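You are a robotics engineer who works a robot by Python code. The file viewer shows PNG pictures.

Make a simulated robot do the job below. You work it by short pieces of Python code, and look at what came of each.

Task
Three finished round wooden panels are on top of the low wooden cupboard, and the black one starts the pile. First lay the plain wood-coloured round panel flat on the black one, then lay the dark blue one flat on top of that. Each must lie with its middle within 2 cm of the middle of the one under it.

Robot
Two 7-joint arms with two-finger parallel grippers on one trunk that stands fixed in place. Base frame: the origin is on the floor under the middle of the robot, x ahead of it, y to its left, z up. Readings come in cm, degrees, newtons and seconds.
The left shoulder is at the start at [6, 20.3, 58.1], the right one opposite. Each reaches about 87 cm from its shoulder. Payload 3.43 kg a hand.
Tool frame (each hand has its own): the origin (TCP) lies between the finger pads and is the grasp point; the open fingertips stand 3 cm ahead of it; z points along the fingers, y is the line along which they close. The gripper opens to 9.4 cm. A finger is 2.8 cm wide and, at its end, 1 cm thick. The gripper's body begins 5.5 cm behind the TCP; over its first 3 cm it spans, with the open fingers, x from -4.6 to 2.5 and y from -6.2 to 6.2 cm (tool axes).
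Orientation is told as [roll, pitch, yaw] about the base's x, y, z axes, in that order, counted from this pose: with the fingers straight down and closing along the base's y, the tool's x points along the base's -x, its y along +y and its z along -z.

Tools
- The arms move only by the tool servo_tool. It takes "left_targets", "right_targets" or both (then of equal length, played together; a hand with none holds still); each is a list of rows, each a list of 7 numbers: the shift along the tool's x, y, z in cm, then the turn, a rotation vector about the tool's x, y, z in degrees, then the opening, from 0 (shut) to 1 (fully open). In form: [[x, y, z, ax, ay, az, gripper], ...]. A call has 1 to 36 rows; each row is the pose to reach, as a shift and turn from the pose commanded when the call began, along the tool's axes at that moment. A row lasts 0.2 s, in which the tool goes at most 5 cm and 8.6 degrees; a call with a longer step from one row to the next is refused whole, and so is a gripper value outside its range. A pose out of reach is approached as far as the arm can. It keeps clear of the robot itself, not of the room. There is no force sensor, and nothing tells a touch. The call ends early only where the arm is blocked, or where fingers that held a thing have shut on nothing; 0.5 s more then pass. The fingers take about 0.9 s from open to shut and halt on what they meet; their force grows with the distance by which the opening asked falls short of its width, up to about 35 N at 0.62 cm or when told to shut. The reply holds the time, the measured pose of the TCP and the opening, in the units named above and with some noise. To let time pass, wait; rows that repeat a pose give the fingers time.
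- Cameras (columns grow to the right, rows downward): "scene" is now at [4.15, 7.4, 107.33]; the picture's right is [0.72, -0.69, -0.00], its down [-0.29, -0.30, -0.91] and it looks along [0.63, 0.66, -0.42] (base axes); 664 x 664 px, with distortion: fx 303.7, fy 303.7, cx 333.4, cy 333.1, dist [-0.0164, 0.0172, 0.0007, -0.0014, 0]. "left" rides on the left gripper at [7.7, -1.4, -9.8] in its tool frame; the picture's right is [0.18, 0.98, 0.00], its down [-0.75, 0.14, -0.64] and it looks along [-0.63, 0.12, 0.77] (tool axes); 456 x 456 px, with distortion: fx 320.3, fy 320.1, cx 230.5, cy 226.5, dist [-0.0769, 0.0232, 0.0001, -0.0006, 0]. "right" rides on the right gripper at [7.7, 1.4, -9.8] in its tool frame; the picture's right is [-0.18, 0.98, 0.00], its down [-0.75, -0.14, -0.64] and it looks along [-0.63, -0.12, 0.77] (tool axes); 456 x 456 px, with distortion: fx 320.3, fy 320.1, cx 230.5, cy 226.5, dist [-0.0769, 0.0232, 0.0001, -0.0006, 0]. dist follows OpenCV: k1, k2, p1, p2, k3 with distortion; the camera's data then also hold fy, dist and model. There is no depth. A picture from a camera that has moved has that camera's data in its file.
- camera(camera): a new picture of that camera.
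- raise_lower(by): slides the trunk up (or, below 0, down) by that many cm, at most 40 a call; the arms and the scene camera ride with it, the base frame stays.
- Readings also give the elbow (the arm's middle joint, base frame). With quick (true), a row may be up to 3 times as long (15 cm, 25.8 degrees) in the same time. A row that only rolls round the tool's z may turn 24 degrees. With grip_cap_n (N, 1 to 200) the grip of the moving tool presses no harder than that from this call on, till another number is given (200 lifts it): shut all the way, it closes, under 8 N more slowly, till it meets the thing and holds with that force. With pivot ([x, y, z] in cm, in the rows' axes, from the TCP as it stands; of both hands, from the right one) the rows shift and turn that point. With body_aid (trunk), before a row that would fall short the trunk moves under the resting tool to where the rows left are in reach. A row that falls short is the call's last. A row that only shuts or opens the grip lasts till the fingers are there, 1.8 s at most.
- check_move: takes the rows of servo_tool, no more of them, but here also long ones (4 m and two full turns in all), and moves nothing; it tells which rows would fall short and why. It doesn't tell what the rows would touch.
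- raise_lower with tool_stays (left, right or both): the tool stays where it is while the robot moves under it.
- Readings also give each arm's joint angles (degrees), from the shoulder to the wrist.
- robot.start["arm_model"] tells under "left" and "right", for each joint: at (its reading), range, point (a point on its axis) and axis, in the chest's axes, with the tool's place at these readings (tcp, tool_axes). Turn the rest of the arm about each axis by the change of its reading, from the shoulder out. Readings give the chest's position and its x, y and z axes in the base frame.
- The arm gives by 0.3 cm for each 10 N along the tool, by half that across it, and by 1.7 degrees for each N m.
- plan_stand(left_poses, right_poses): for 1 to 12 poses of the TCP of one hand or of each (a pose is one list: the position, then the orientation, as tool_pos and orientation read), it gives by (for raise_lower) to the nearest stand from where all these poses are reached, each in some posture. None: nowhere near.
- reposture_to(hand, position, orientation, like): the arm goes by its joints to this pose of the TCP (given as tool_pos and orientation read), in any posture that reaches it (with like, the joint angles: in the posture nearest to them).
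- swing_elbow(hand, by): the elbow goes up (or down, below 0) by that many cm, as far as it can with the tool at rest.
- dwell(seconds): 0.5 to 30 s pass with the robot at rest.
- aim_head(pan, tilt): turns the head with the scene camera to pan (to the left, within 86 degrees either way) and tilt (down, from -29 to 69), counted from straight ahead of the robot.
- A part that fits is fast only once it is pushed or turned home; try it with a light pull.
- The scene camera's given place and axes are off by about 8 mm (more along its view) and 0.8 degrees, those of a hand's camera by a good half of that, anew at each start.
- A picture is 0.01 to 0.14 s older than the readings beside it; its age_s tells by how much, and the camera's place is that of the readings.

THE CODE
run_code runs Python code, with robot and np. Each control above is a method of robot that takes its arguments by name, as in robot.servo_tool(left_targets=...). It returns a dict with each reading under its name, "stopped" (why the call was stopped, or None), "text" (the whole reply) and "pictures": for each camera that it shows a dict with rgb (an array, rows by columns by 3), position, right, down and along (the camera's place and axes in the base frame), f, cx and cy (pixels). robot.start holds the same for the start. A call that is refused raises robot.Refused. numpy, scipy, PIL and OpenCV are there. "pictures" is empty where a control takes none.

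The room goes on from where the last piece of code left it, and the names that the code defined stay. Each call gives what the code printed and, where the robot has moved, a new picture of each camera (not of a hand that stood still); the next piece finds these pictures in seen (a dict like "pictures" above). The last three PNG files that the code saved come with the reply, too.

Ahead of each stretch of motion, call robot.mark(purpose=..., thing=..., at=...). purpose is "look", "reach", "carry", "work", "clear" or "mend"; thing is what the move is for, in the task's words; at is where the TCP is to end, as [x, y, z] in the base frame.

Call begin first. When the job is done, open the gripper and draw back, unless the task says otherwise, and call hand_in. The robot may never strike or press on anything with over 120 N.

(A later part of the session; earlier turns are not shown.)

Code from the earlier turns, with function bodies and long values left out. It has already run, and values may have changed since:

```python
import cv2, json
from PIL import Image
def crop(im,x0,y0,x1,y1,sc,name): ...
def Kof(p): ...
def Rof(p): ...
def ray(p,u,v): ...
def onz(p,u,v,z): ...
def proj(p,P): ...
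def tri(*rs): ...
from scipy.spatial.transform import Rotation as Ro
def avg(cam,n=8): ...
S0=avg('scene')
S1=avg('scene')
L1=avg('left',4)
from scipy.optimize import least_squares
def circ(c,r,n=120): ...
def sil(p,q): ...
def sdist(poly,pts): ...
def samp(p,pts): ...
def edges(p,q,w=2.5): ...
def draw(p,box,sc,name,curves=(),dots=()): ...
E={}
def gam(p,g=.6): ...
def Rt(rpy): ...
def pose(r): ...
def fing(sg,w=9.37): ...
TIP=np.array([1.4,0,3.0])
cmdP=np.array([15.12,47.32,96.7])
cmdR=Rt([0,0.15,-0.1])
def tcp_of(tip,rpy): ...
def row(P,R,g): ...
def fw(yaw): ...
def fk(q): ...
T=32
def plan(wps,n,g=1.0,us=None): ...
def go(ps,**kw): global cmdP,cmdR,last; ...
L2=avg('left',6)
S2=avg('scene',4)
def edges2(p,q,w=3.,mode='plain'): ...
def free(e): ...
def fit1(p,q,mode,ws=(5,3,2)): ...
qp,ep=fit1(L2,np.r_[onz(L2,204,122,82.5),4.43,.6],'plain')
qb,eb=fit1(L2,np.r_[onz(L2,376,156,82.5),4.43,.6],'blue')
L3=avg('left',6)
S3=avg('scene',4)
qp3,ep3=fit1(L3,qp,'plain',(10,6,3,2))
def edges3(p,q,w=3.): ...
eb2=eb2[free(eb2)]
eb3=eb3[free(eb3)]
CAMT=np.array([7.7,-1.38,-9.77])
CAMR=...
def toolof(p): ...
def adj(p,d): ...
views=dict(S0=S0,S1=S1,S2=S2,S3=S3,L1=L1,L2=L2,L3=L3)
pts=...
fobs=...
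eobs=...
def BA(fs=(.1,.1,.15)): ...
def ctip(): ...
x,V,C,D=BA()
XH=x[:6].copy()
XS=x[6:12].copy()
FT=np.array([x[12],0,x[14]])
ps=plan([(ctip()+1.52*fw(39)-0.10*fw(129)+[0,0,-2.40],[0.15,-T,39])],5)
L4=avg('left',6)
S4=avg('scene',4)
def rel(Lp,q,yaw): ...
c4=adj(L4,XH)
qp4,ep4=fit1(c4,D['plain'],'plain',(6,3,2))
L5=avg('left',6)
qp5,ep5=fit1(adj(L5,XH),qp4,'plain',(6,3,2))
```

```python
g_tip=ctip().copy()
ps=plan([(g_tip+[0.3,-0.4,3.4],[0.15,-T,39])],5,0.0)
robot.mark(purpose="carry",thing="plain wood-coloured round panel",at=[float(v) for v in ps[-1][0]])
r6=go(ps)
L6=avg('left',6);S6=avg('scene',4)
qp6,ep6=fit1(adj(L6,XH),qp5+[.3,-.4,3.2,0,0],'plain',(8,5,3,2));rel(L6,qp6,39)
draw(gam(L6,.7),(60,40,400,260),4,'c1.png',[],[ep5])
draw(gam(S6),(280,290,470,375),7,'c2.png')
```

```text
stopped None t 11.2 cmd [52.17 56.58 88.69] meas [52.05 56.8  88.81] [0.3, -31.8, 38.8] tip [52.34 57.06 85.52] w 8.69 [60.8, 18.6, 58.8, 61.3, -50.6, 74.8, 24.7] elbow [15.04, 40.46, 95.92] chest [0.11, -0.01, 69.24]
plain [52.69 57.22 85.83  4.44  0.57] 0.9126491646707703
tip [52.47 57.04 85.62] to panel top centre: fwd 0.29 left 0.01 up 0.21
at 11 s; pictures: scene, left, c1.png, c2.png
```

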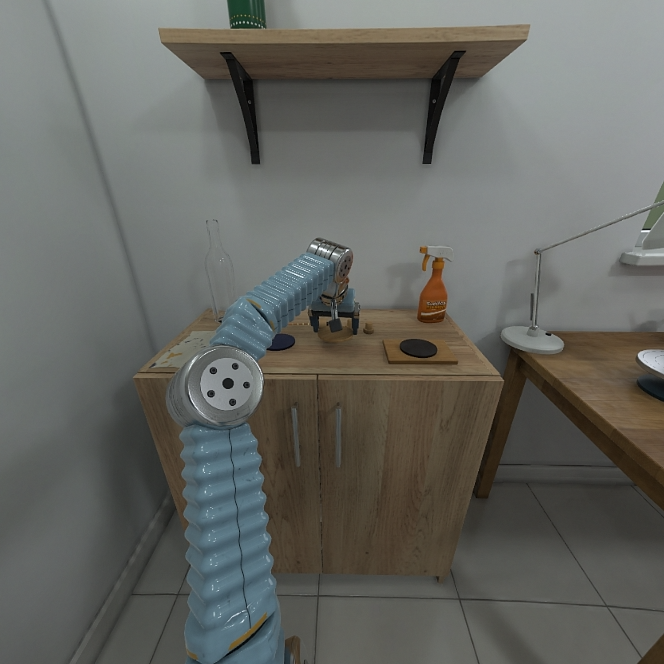

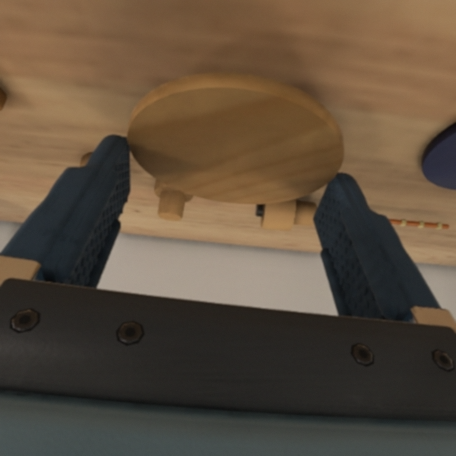

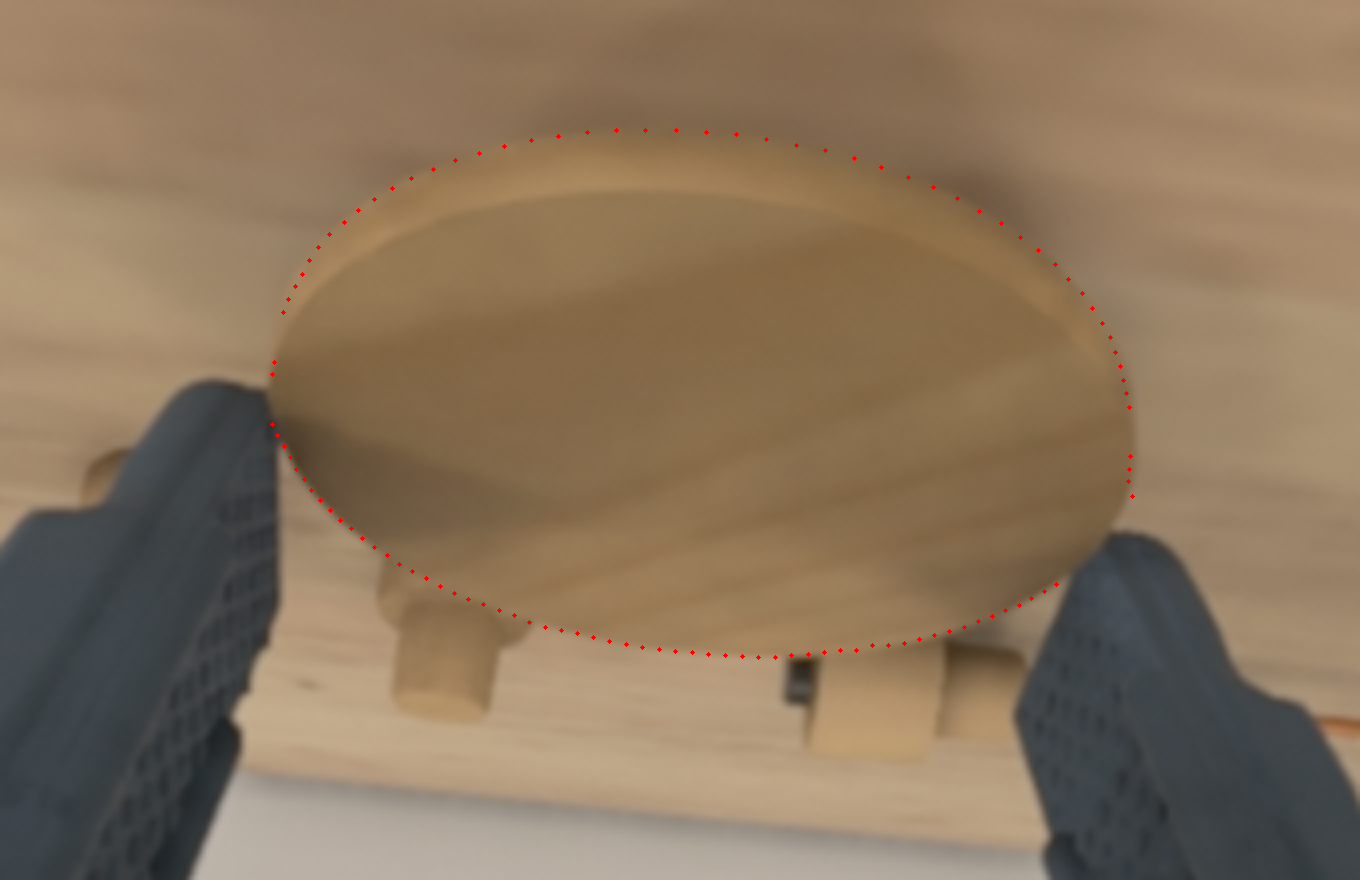

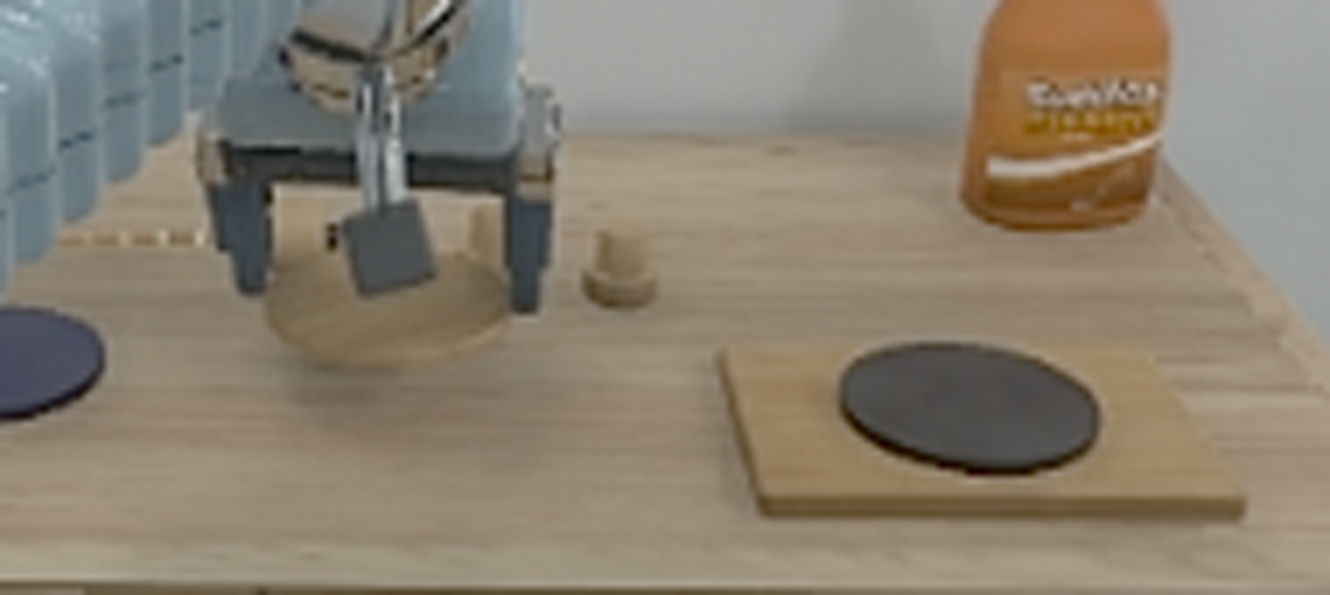

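```python
Y=21
tgt=np.array([64.39,40.32,86.0])-0.3*fw(Y)-[0,0.15,0]
ps=plan([((ctip()+tgt)/2+[0,0,.8],[0.1,-T,30]),(tgt,[0.1,-T,Y])],11,0.0)
robot.mark(purpose="carry",thing="plain wood-coloured round panel",at=[float(v) for v in ps[-1][0]])
r7=go(ps)
L7=avg('left',6);S7=avg('scene',4)
c7=adj(L7,XH)
draw(gam(L7,.7),(60,0,400,260),4,'c1.png',[sil(c7,D['black'])],[ep5])
draw(gam(S7),(350,280,480,380),9,'c2.png')
```

```text
stopped None t 13.8 cmd [63.74 39.91 89.29] meas [63.73 40.   89.54] [0.3, -31.9, 21.3] tip [64.09 40.16 86.25] w 8.69 [29.3, 31.7, 56.4, 50.9, -62.9, 82.9, 25.8] elbow [24.63, 36.64, 93.32] chest [0.18, 0.06, 69.11]
at 14 s; pictures: scene, left, c1.png, c2.png
```

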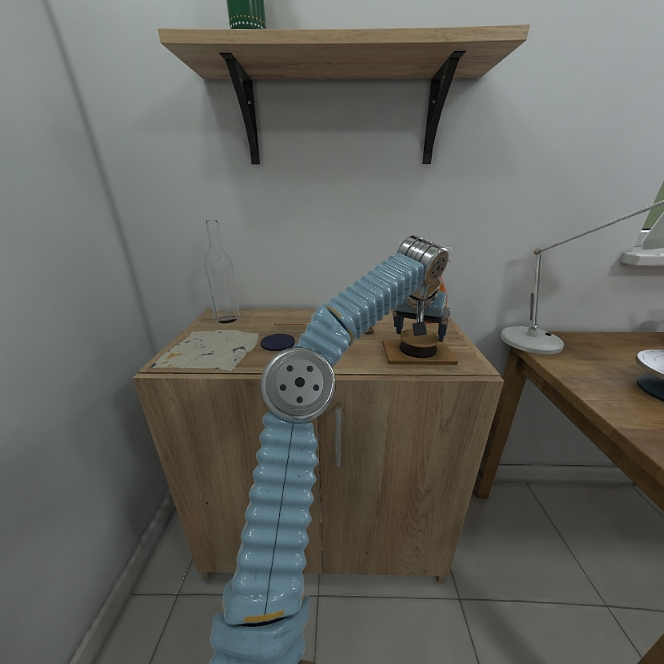

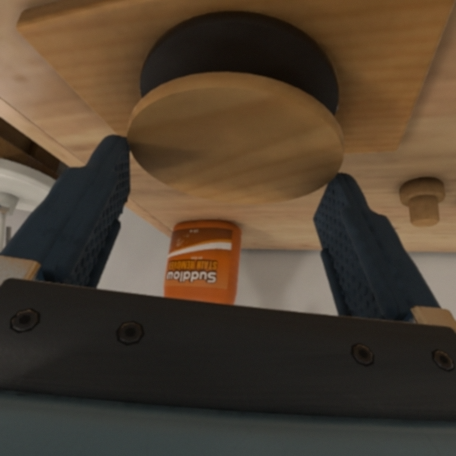

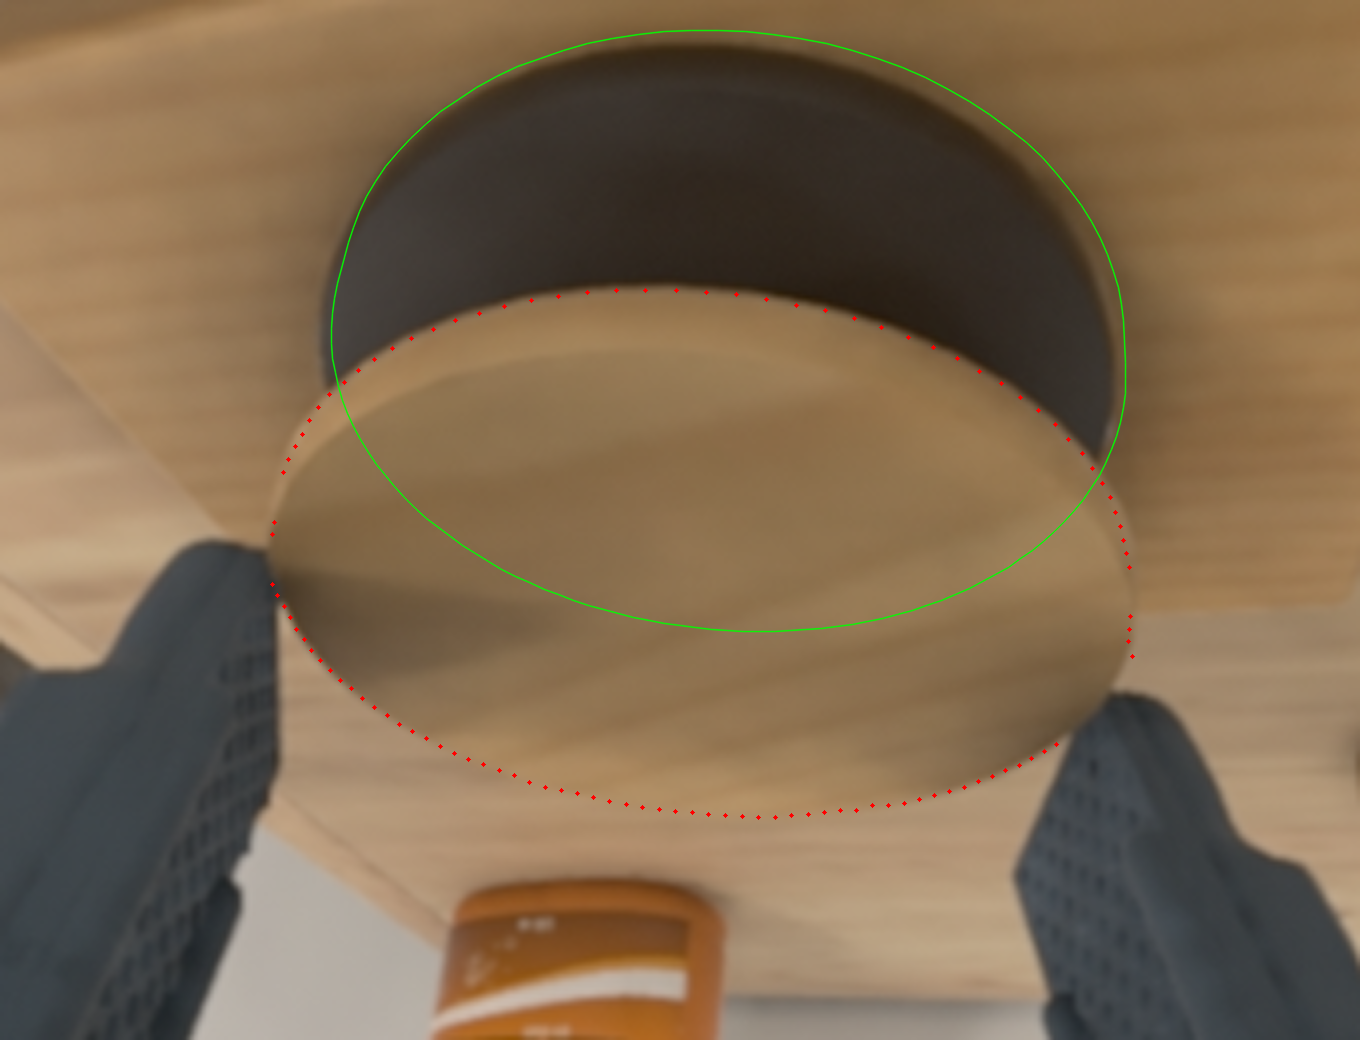

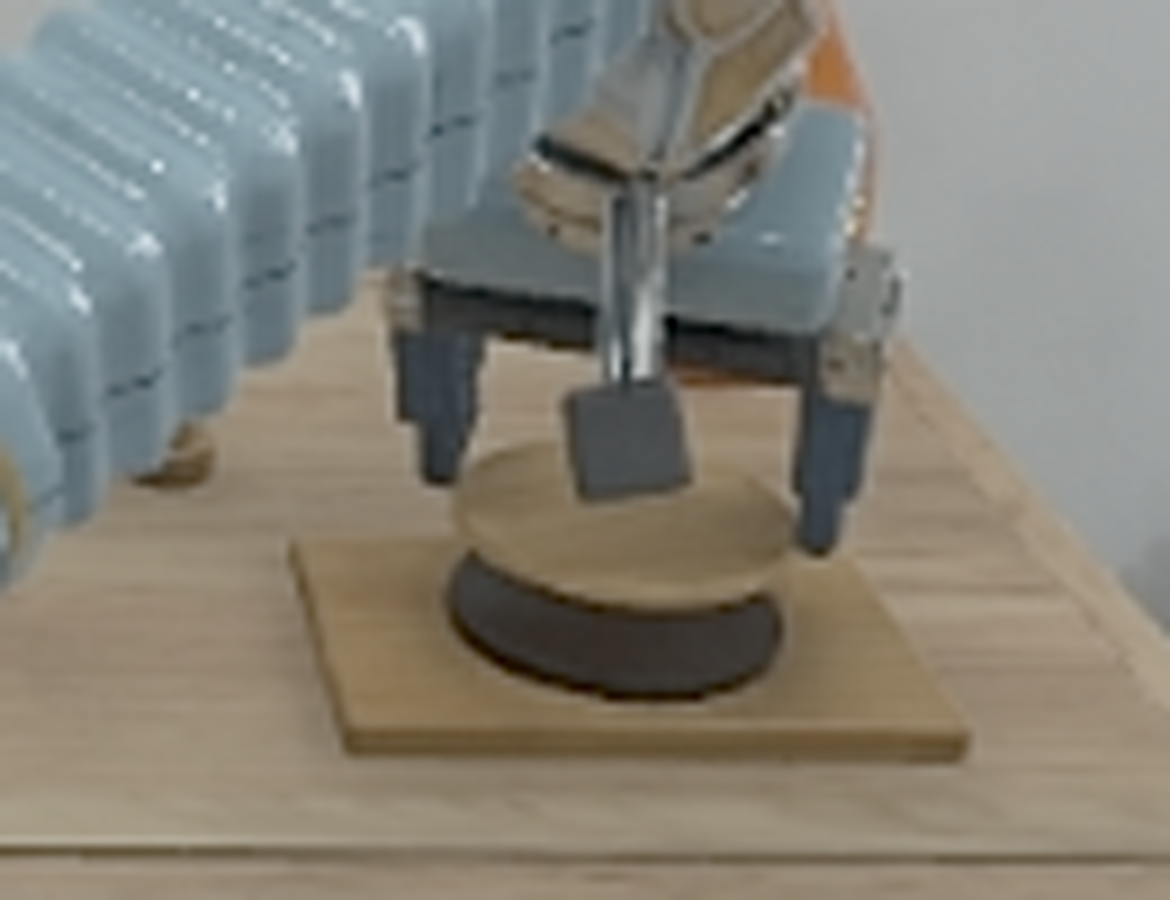

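```python
def held(Lp,Lref,qref):
    P,R=toolof(Lref);t=R.T@(qref[:3]-P);P,R=toolof(Lp);return np.r_[P+R@t,qref[3:]]
h7=held(L7,L5,qp5)
def fitdark(c,q,excl=None,ws=(6,3,2)):
    q=np.array(q,float)
    for w in ws:
        e=edges3(c,q,w);ok=free(e)
        if excl is not None: ok&=sdist(sil(c,excl),e)>6
        e=e[ok]
        res=least_squares(lambda x:sdist(sil(c,np.r_[x,q[3:]]),e),q[:3],loss='soft_l1',f_scale=.4);q[:3]=res.x
    print('dark',q,np.std(res.fun),len(e));return q,e
qk,ek=fitdark(c7,D['black'],h7)
print('held',h7,'diff',qk[:3]-h7[:3])
# board thickness from scene
cs=adj(S7,XS)
for a,b in (((345,732),(348,754)),((970,737),(965,758))):
    f=lambda U:(350+(U[0]+.5)/9-.5,280+(U[1]+.5)/9-.5)
    B=onz(cs,*f(b),81.95);o,d=ray(cs,*f(a));print(B,(o+d*np.linalg.norm(B[:2]-o[:2])/np.linalg.norm(d[:2]))-B)
```

```text
dark [64.54 40.26 83.76  4.41  0.57] 0.392879791763682 57
held [64.48 40.3  86.59  4.44  0.57] diff [ 0.05 -0.05 -2.83]
[55.29 42.2  81.95] [-0.07  0.1   0.64]
[66.49 31.03 81.95] [ 0.01 -0.02  0.63]
at 14 s; pictures: none, as the robot has not moved
```

```python
ps=plan([(ctip()+[0.08,-0.04,-2.35],[0.0,-T,Y])],5,0.0)
robot.mark(purpose="carry",thing="plain wood-coloured round panel",at=[float(v) for v in ps[-1][0]])
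r8=go(ps);place1=ctip().copy()
L8=avg('left',6);S8=avg('scene',4)
c8=adj(L8,XH);h8=held(L8,L5,qp5);print(h8,qk-h8)
draw(gam(L8,.7),(60,0,400,260),4,'c1.png',[sil(c8,qk)],[ep5])
draw(gam(S8),(350,280,480,380),9,'c2.png')
```

```text
stopped None t 15.1 cmd [63.81 39.88 86.94] meas [63.69 39.95 87.26] [0.0, -32.0, 21.5] tip [64.06 40.1  83.97] w 8.69 [34.1, 31.3, 59.3, 57.8, -63.5, 79.3, 29.2] elbow [24.03, 37.96, 93.28] chest [0.17, 0.06, 69.15]
[64.37 40.06 84.16  4.44  0.57] [ 0.17  0.2  -0.41 -0.03  0.  ]
at 15 s; pictures: scene, left, c1.png, c2.png
```

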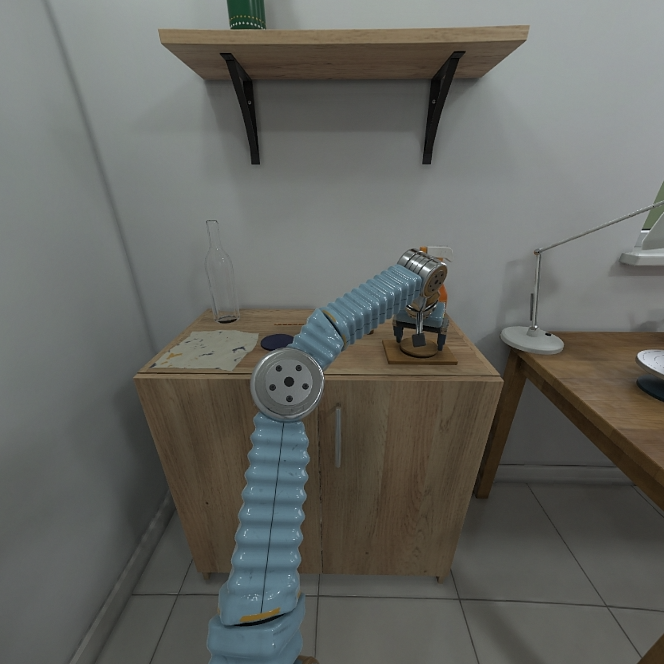

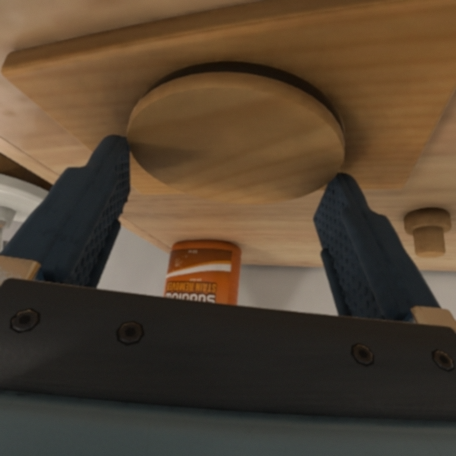

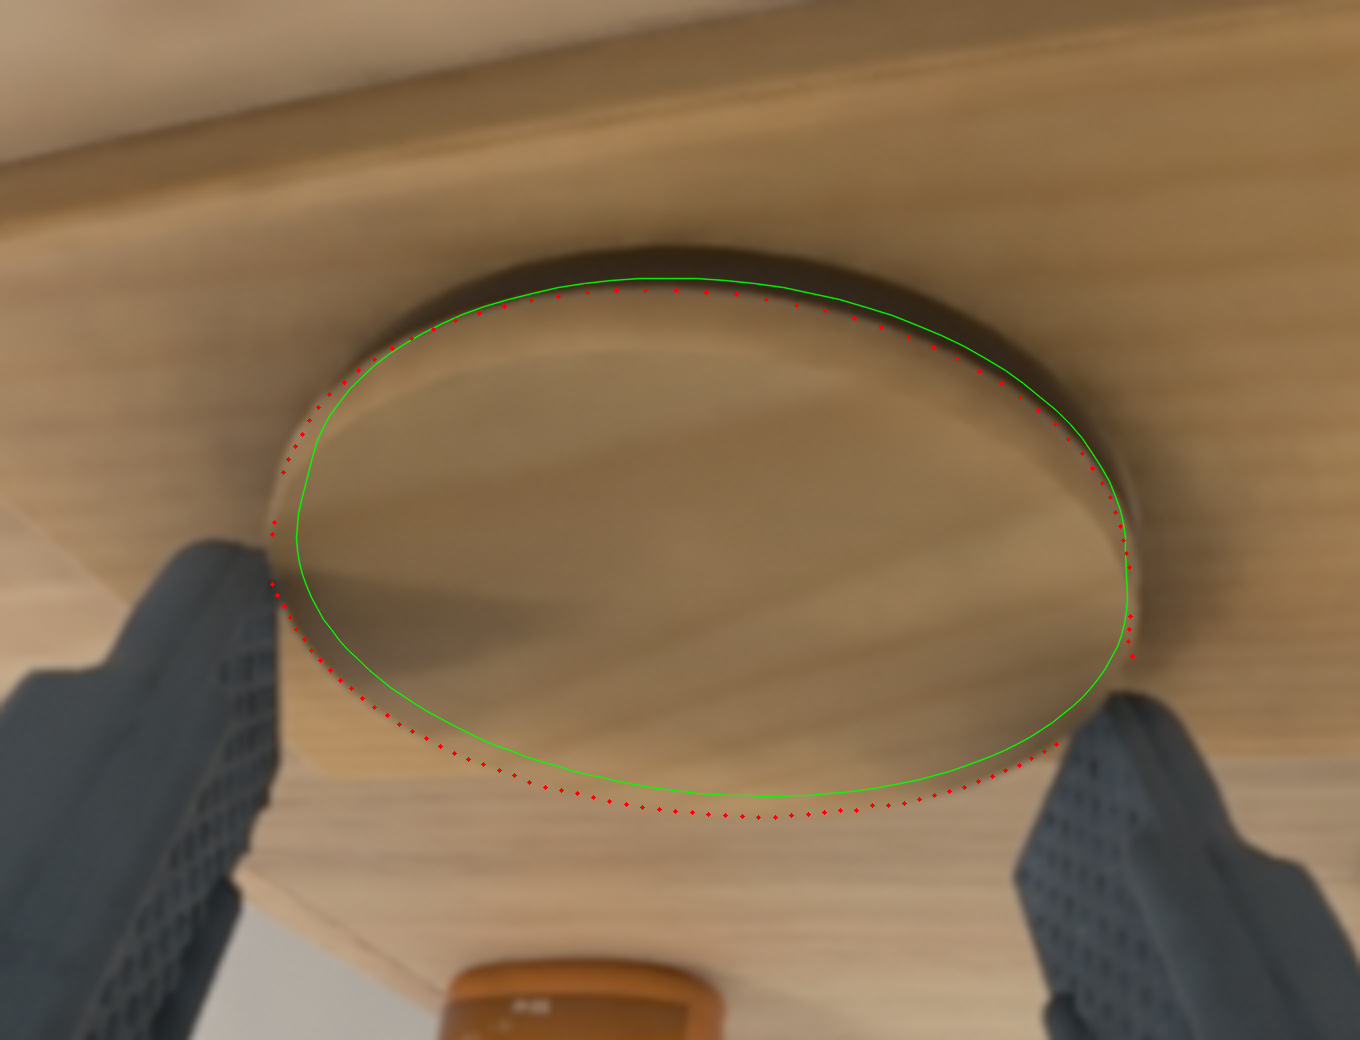

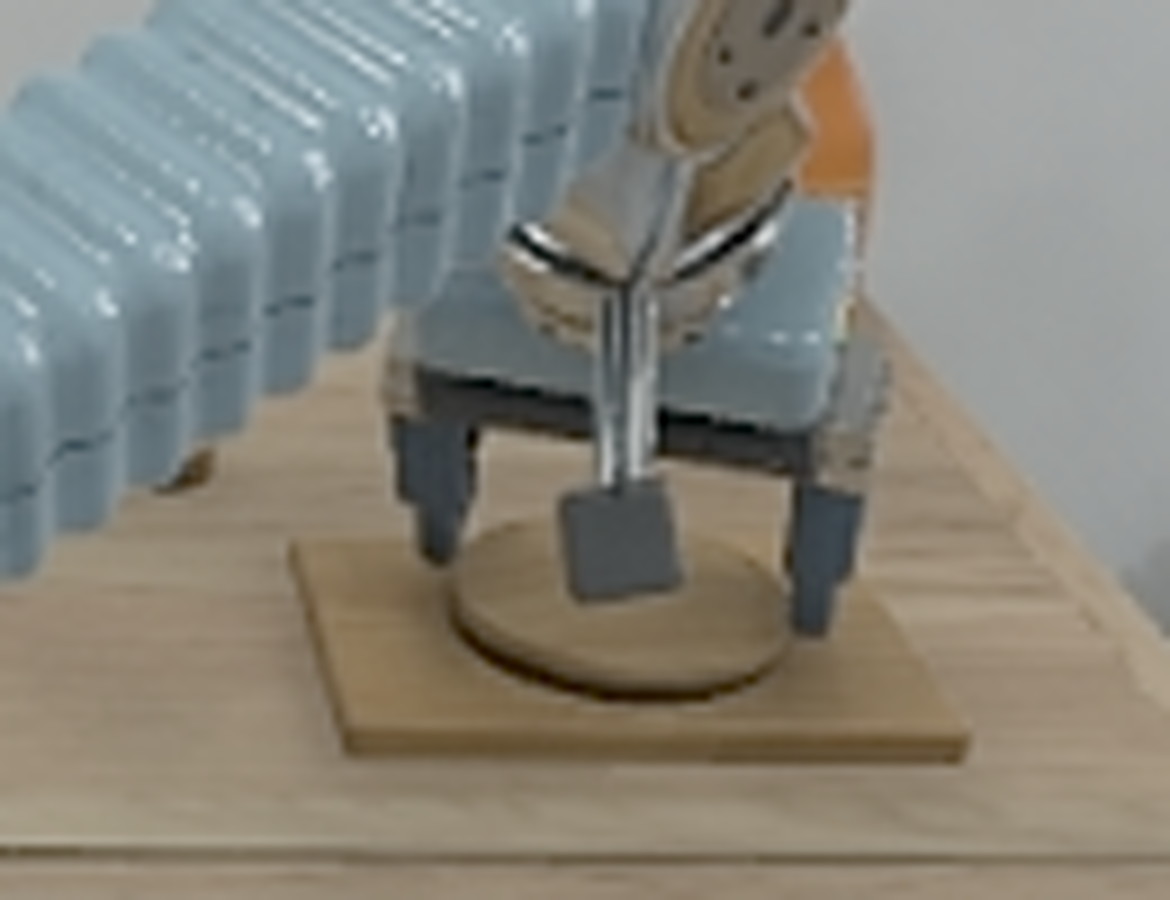

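```python
def topview(c,x0,x1,y0,y1,z,sc,name,polys=()):
    xs=np.arange(x1,x0,-1/sc);ys=np.arange(y1,y0,-1/sc)
    G=np.stack(np.meshgrid(xs,ys,indexing='ij'),-1);G=np.concatenate([G,np.full(G.shape[:2]+(1,),z)],-1)
    uv=proj(c,G.reshape(-1,3)).reshape(G.shape[0],G.shape[1],2).astype(np.float32)
    im=cv2.remap(gam(c,.7)['rgb'],uv[...,0],uv[...,1],cv2.INTER_CUBIC)
    for P in polys: cv2.polylines(im,[np.c_[(y1-P[:,1])*sc,(x1-P[:,0])*sc].round().astype(np.int32)],True,(0,255,0),1)
    Image.fromarray(im).save(name)
def foot(c,yaw): return [np.array([c+a*fw(yaw)+sg*b*fw(yaw+90) for a,b in ((-.6,4.7),(.8,4.7),(.8,5.8),(-.6,5.8))]) for sg in (-1,1)]
topview(adj(S1,XS),30,60,54,86,82.0,25,'c1.png',foot(D['blue'][:3],55))
topview(adj(L2,XH),30,60,54,86,82.0,25,'c2.png',foot(D['blue'][:3],55))
```

```text
at 15 s; pictures: c1.png, c2.png
```

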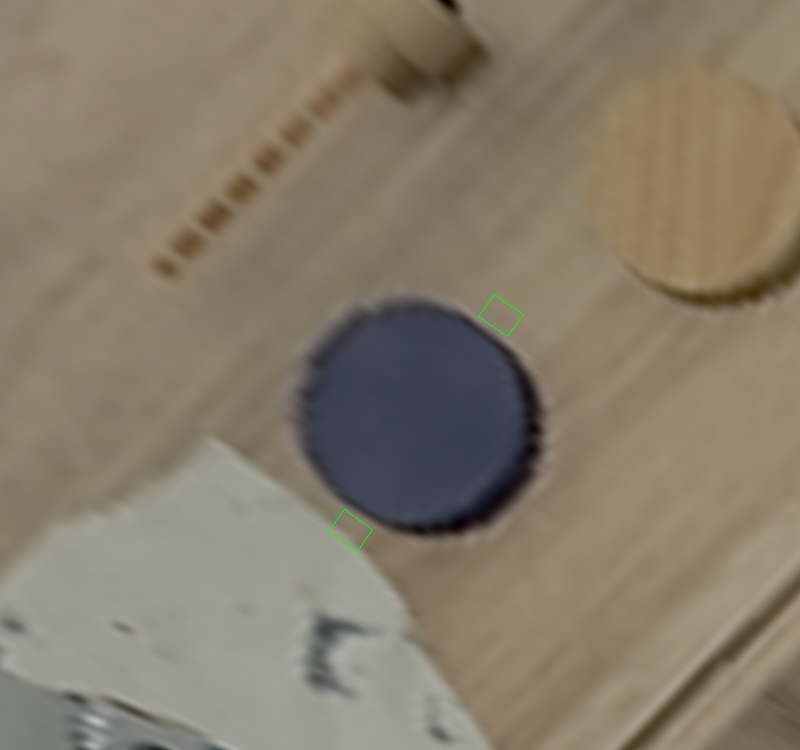

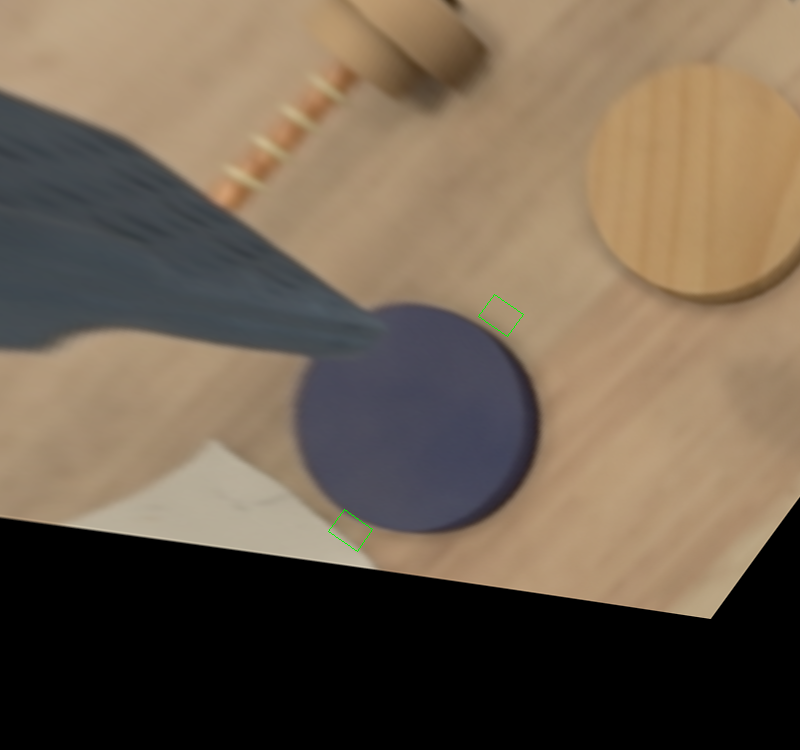

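```python
YB=26
hov=np.array([43.05,68.9,84.4])-1.2*fw(YB)+[0.12,-0.2,0]
print(robot.check_move(left_targets=[row(tcp_of(t,[0,-T,YB]),Rt([0,-T,YB]),1) for t in (hov+[0,0,3],hov+1.2*fw(YB)-[0,0,2.5],hov+1.2*fw(YB)+[0,0,2.5])])['text'])
robot.mark(purpose="clear",thing="plain wood-coloured round panel",at=[float(v) for v in cmdP])
r9=go([(cmdP,cmdR,1.0)])
if r9['left_gripper_width']>9.2:
    t0=ctip()
    ps=plan([(t0+[-0.3,-0.1,2.0],[0,-T,Y]),((t0+hov)/2+[-1,-.5,3.8],[0,-T,24]),(hov,[0.05,-T,YB])],16,1.0,us=[0,.16,.56,1])
    robot.mark(purpose="reach",thing="dark blue round panel",at=[float(v) for v in ps[-1][0]])
    r10=go(ps)
    L10=avg('left',6);S10=avg('scene',6)
    c10=adj(L10,XH)
    qb10,eb10=fitdark(c10,D['blue'],None,(12,6,3,2));d10=rel(L10,qb10,YB)
    draw(gam(L10,.7),(60,0,440,260),3,'c1.png',[sil(c10,qb10)],[eb10])
    draw(gam(S10),(350,300,480,380),9,'c2.png')
```

```text
every row is in reach
stopped None t 15.7 cmd [63.81 39.88 86.94] meas [63.79 39.92 87.13] [-0.1, -32.0, 21.2] tip [64.17 40.06 83.84] w 9.43 [34.4, 31.3, 59.4, 58.0, -63.3, 79.1, 29.1] elbow [24.0, 37.95, 93.11] chest [0.18, 0.06, 69.14]
Traceback (most recent call last):
  File "code19", line 11, in <module>
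    r10=go(ps)
  File "code8", line 18, in go
    last=robot.servo_tool(left_targets=[row(*p) for p in ps],**kw)
Refused: row 7 steps farther than a row can; nothing moved
at 16 s; pictures: scene, left
```

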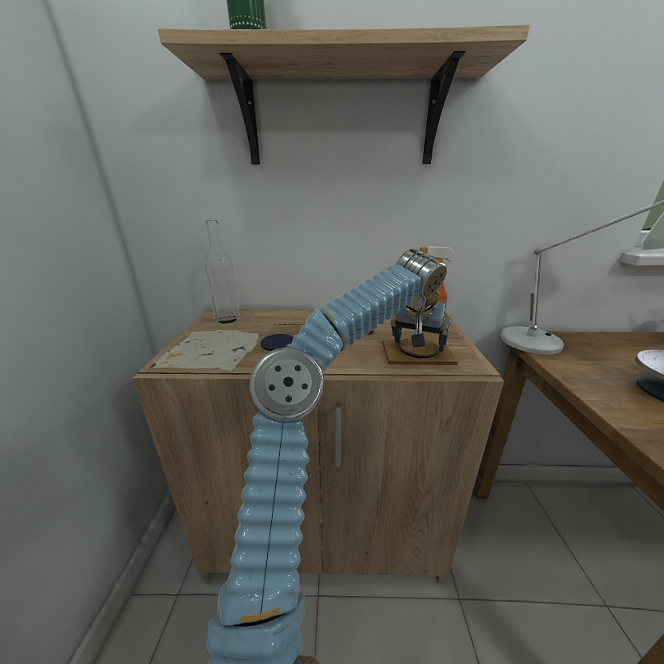

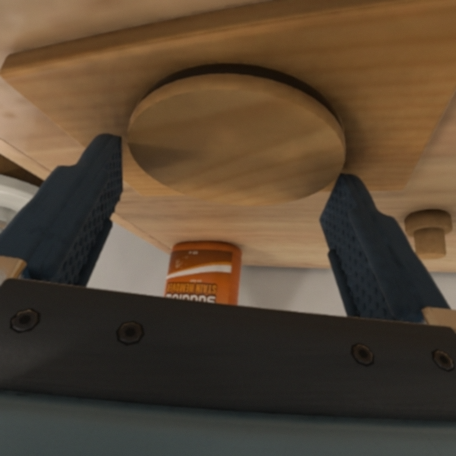

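```python
t0=ctip()
ps=plan([(t0+[-0.15,-0.05,2.0],[0,-T,Y]),((t0+hov)/2+[-1,-.5,3.8],[0,-T,24]),(hov,[0.05,-T,YB])],19,1.0,us=[0,.13,.56,1])
print([ (p[0]-cmdP).round(2).tolist() for p in ps[:7]],np.linalg.norm(np.diff([p[0] for p in ps],axis=0),axis=1).max())
robot.mark(purpose="reach",thing="dark blue round panel",at=[float(v) for v in ps[-1][0]])
r10=go(ps)
L10=avg('left',6);S10=avg('scene',6)
c10=adj(L10,XH)
qb10,eb10=fitdark(c10,D['blue'],None,(12,6,3,2));d10=rel(L10,qb10,YB)
draw(gam(L10,.7),(60,0,440,260),3,'c1.png',[sil(c10,qb10)],[eb10])
draw(gam(S10),(350,300,480,380),9,'c2.png')
```

```text
[[-0.0, -0.01, 0.12], [-0.01, -0.03, 0.49], [-0.04, -0.04, 1.07], [-0.11, -0.05, 1.74], [-0.33, 0.09, 2.26], [-1.37, 1.16, 2.77], [-3.33, 3.3, 3.27]] 4.5100016955579685
stopped None t 19.8 cmd [41.73 68.   87.69] meas [41.54 68.1  87.59] [-0.2, -32.0, 26.3] tip [41.91 68.27 84.3 ] w 9.43 [91.4, 20.0, 71.0, 56.0, -32.5, 72.8, -11.1] elbow [9.11, 43.07, 94.83] chest [0.13, 0.11, 69.1]
dark [43.04 68.89 82.69  4.41  0.57] 0.2704106205120128 123
tip [41.98 68.28 84.71] to panel top centre: fwd 1.22 left 0.09 up -2.02
at 20 s; pictures: scene, left, c1.png, c2.png
```

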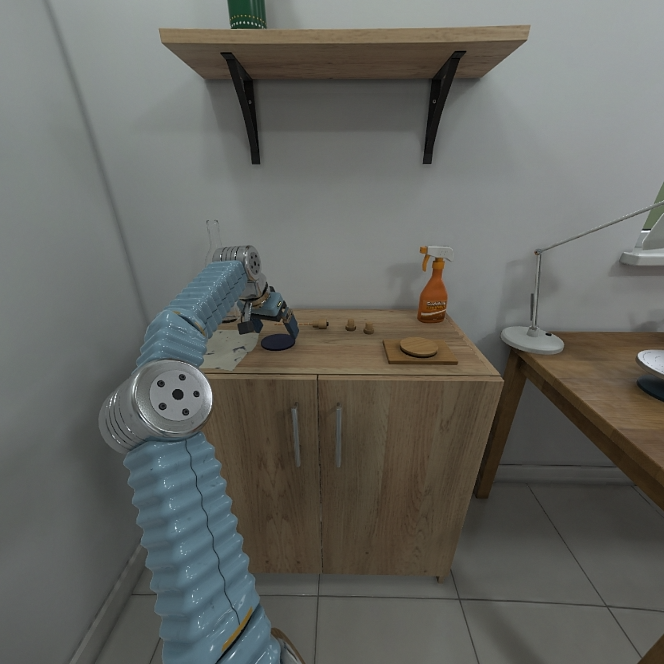

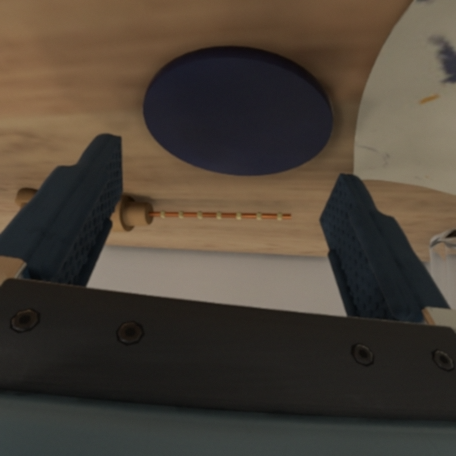

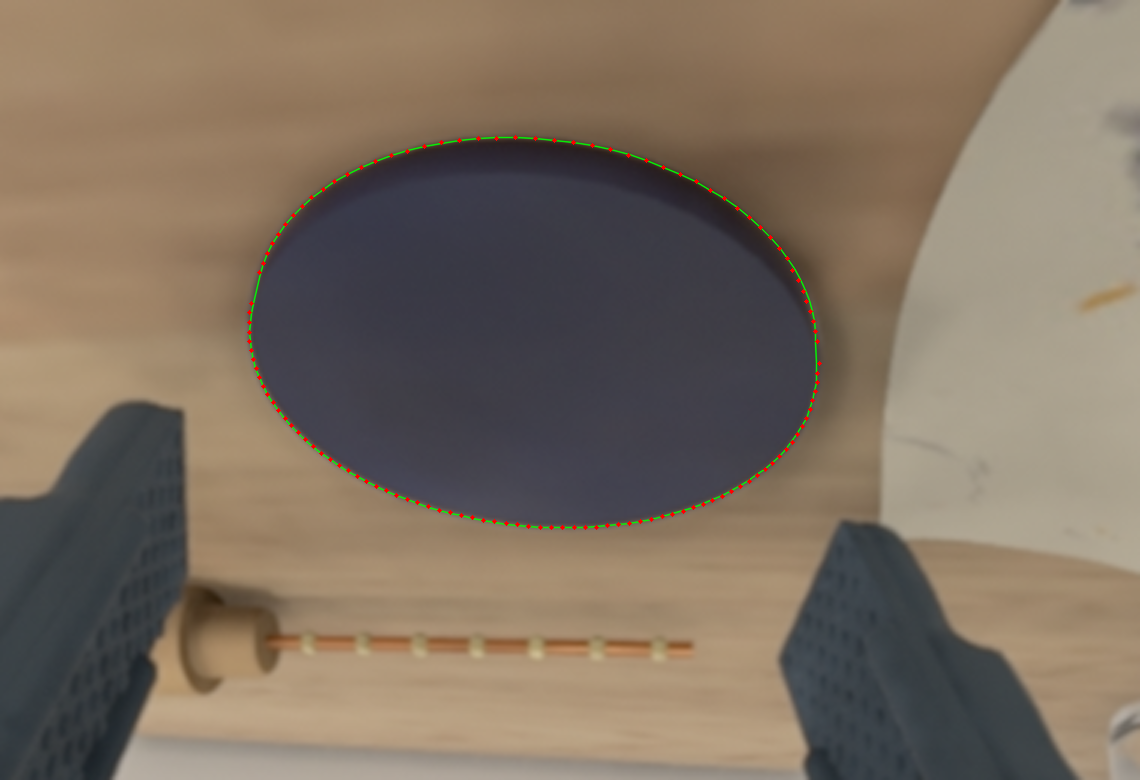

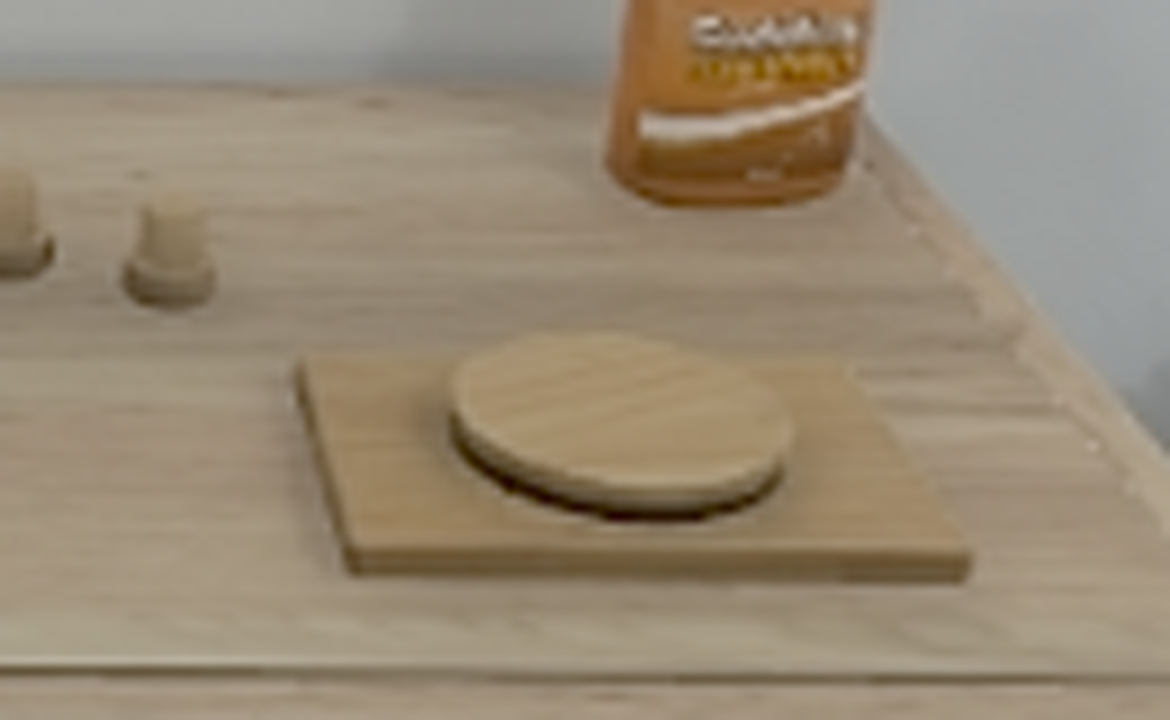

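```python
ps=plan([(ctip()+1.1*fw(YB)+0.05*fw(YB+90)+[0,0,-2.44],[0.2,-T,YB])],5)
robot.mark(purpose="reach",thing="dark blue round panel",at=[float(v) for v in ps[-1][0]])
r11=go(ps)
L11=avg('left',6)
c11=adj(L11,XH)
qb11,eb11=fitdark(c11,qb10,None,(12,6,3,2));d11=rel(L11,qb11,YB)
draw(gam(L11,.7),(60,60,400,260),4,'c1.png',[],[ep4])
```

```text
stopped None t 21.2 cmd [42.7  68.52 85.25] meas [42.69 68.63 85.41] [-0.1, -32.0, 26.3] tip [43.05 68.8  82.12] w 9.43 [90.5, 21.4, 69.5, 58.6, -33.5, 69.3, -10.1] elbow [9.13, 43.98, 94.43] chest [0.13, 0.11, 69.1]
dark [43.13 68.78 82.51  4.41  0.57] 0.2104785609651776 113
tip [43.09 68.72 82.07] to panel top centre: fwd 0.06 left 0.04 up 0.43
at 21 s; pictures: scene, left, c1.png
```

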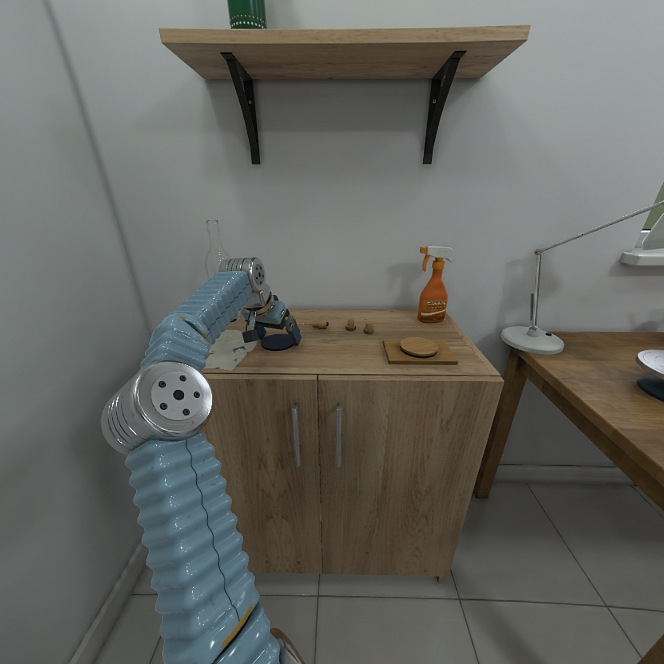

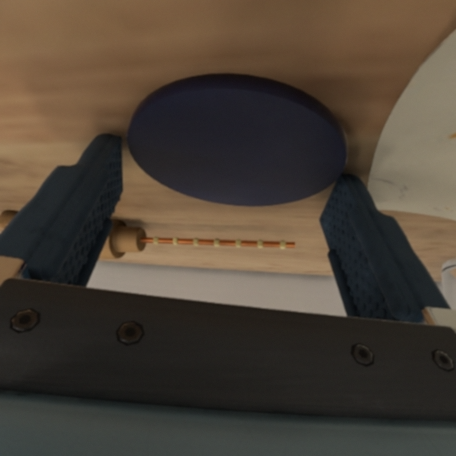

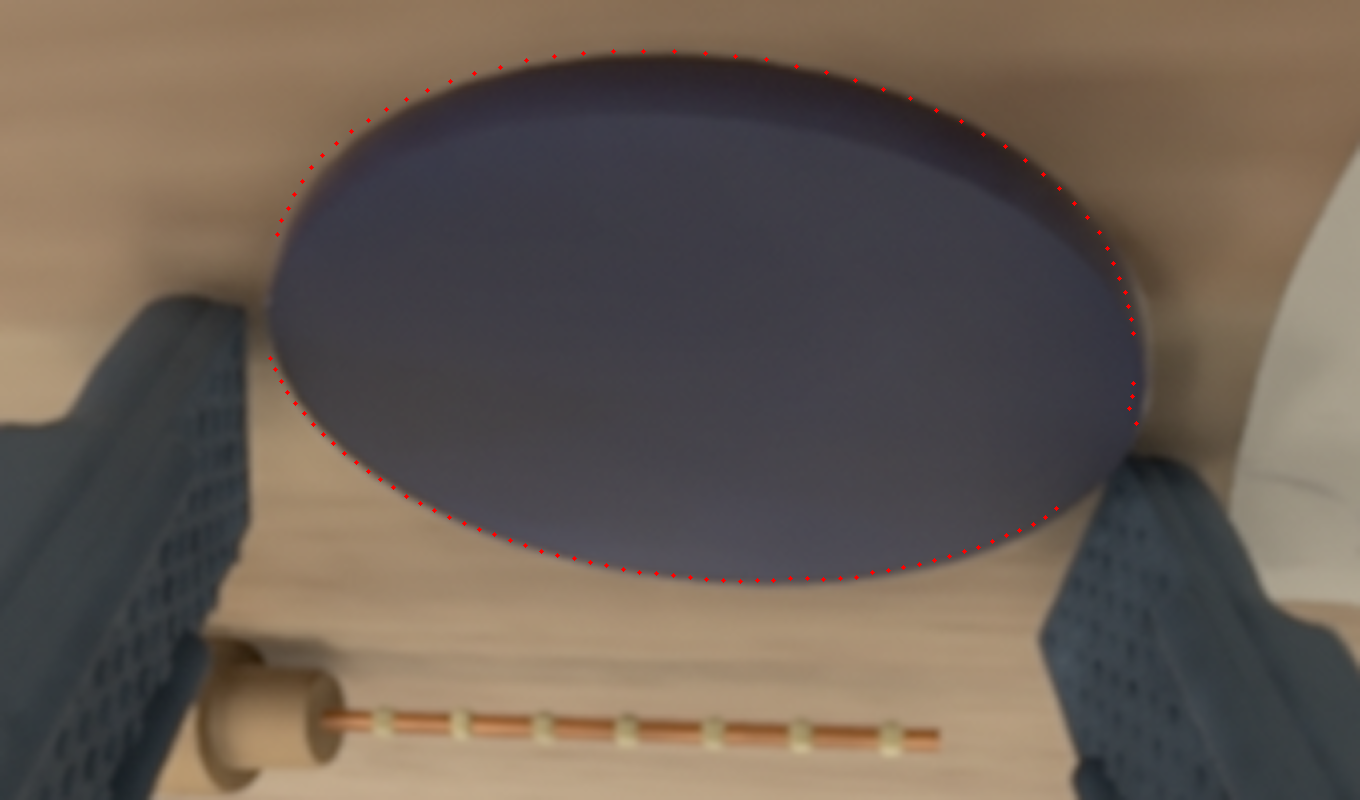

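```python
robot.mark(purpose="reach",thing="dark blue round panel",at=[float(v) for v in cmdP])
r12=go([(cmdP,cmdR,0.0)],grip_cap_n=20)
L12=avg('left',3)
qb12,eb12=fitdark(adj(L12,XH),qb11,None,(6,3));d12=rel(L12,qb12,YB)
if 8.4<r12['left_gripper_width']<9.0 and np.linalg.norm(d12-d11)<.45:
    t0=ctip();tgt=place1+[0.08,0.10,2.2]
    ps=plan([(t0+[0,-0.15,2.2],[0.2,-T,YB]),(np.r_[((t0+tgt)/2)[:2]+[-.7,-.4],86.6],[0.15,-T,24]),(tgt,[0.0,-T,Y])],20,0.0,us=[0,.12,.56,1])
    robot.mark(purpose="carry",thing="dark blue round panel",at=[float(v) for v in ps[-1][0]])
    r13=go(ps)
    L13=avg('left',6);S13=avg('scene',4)
    c13=adj(L13,XH);h13=held(L13,L12,qb12);print(h13)
    draw(gam(L13,.7),(60,0,400,260),4,'c1.png',[],[eb12])
    draw(gam(S13),(350,280,480,380),9,'c2.png')
```

```text
stopped None t 22.1 cmd [42.7  68.52 85.25] meas [42.62 68.54 85.4 ] [-0.1, -32.2, 26.2] tip [42.99 68.72 82.12] w 8.83 [91.0, 21.1, 69.7, 59.1, -33.2, 68.7, -10.2] elbow [9.54, 43.82, 94.29] chest [0.13, 0.1, 69.1]
dark [43.16 68.87 82.58  4.41  0.57] 0.3047738406900138 109
tip [43.12 68.85 82.17] to panel top centre: fwd 0.05 left -0.00 up 0.41
stopped stopped in row 10 (left hand): the held thing left the tool; the commanded pose is now the measured one t 25.7 cmd [63.89 39.98 89.14] meas [49.55 58.22 89.73] [0.0, -32.1, 24.8] tip [49.92 58.39 86.44] w 3.3 [73.9, 17.0, 67.0, 60.7, -39.4, 73.4, 4.2] elbow [12.42, 40.66, 96.02] chest [0.09, 0.02, 69.17]
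[49.94 58.27 87.04  4.41  0.57]
at 27 s; pictures: scene, left, c1.png, c2.png
```

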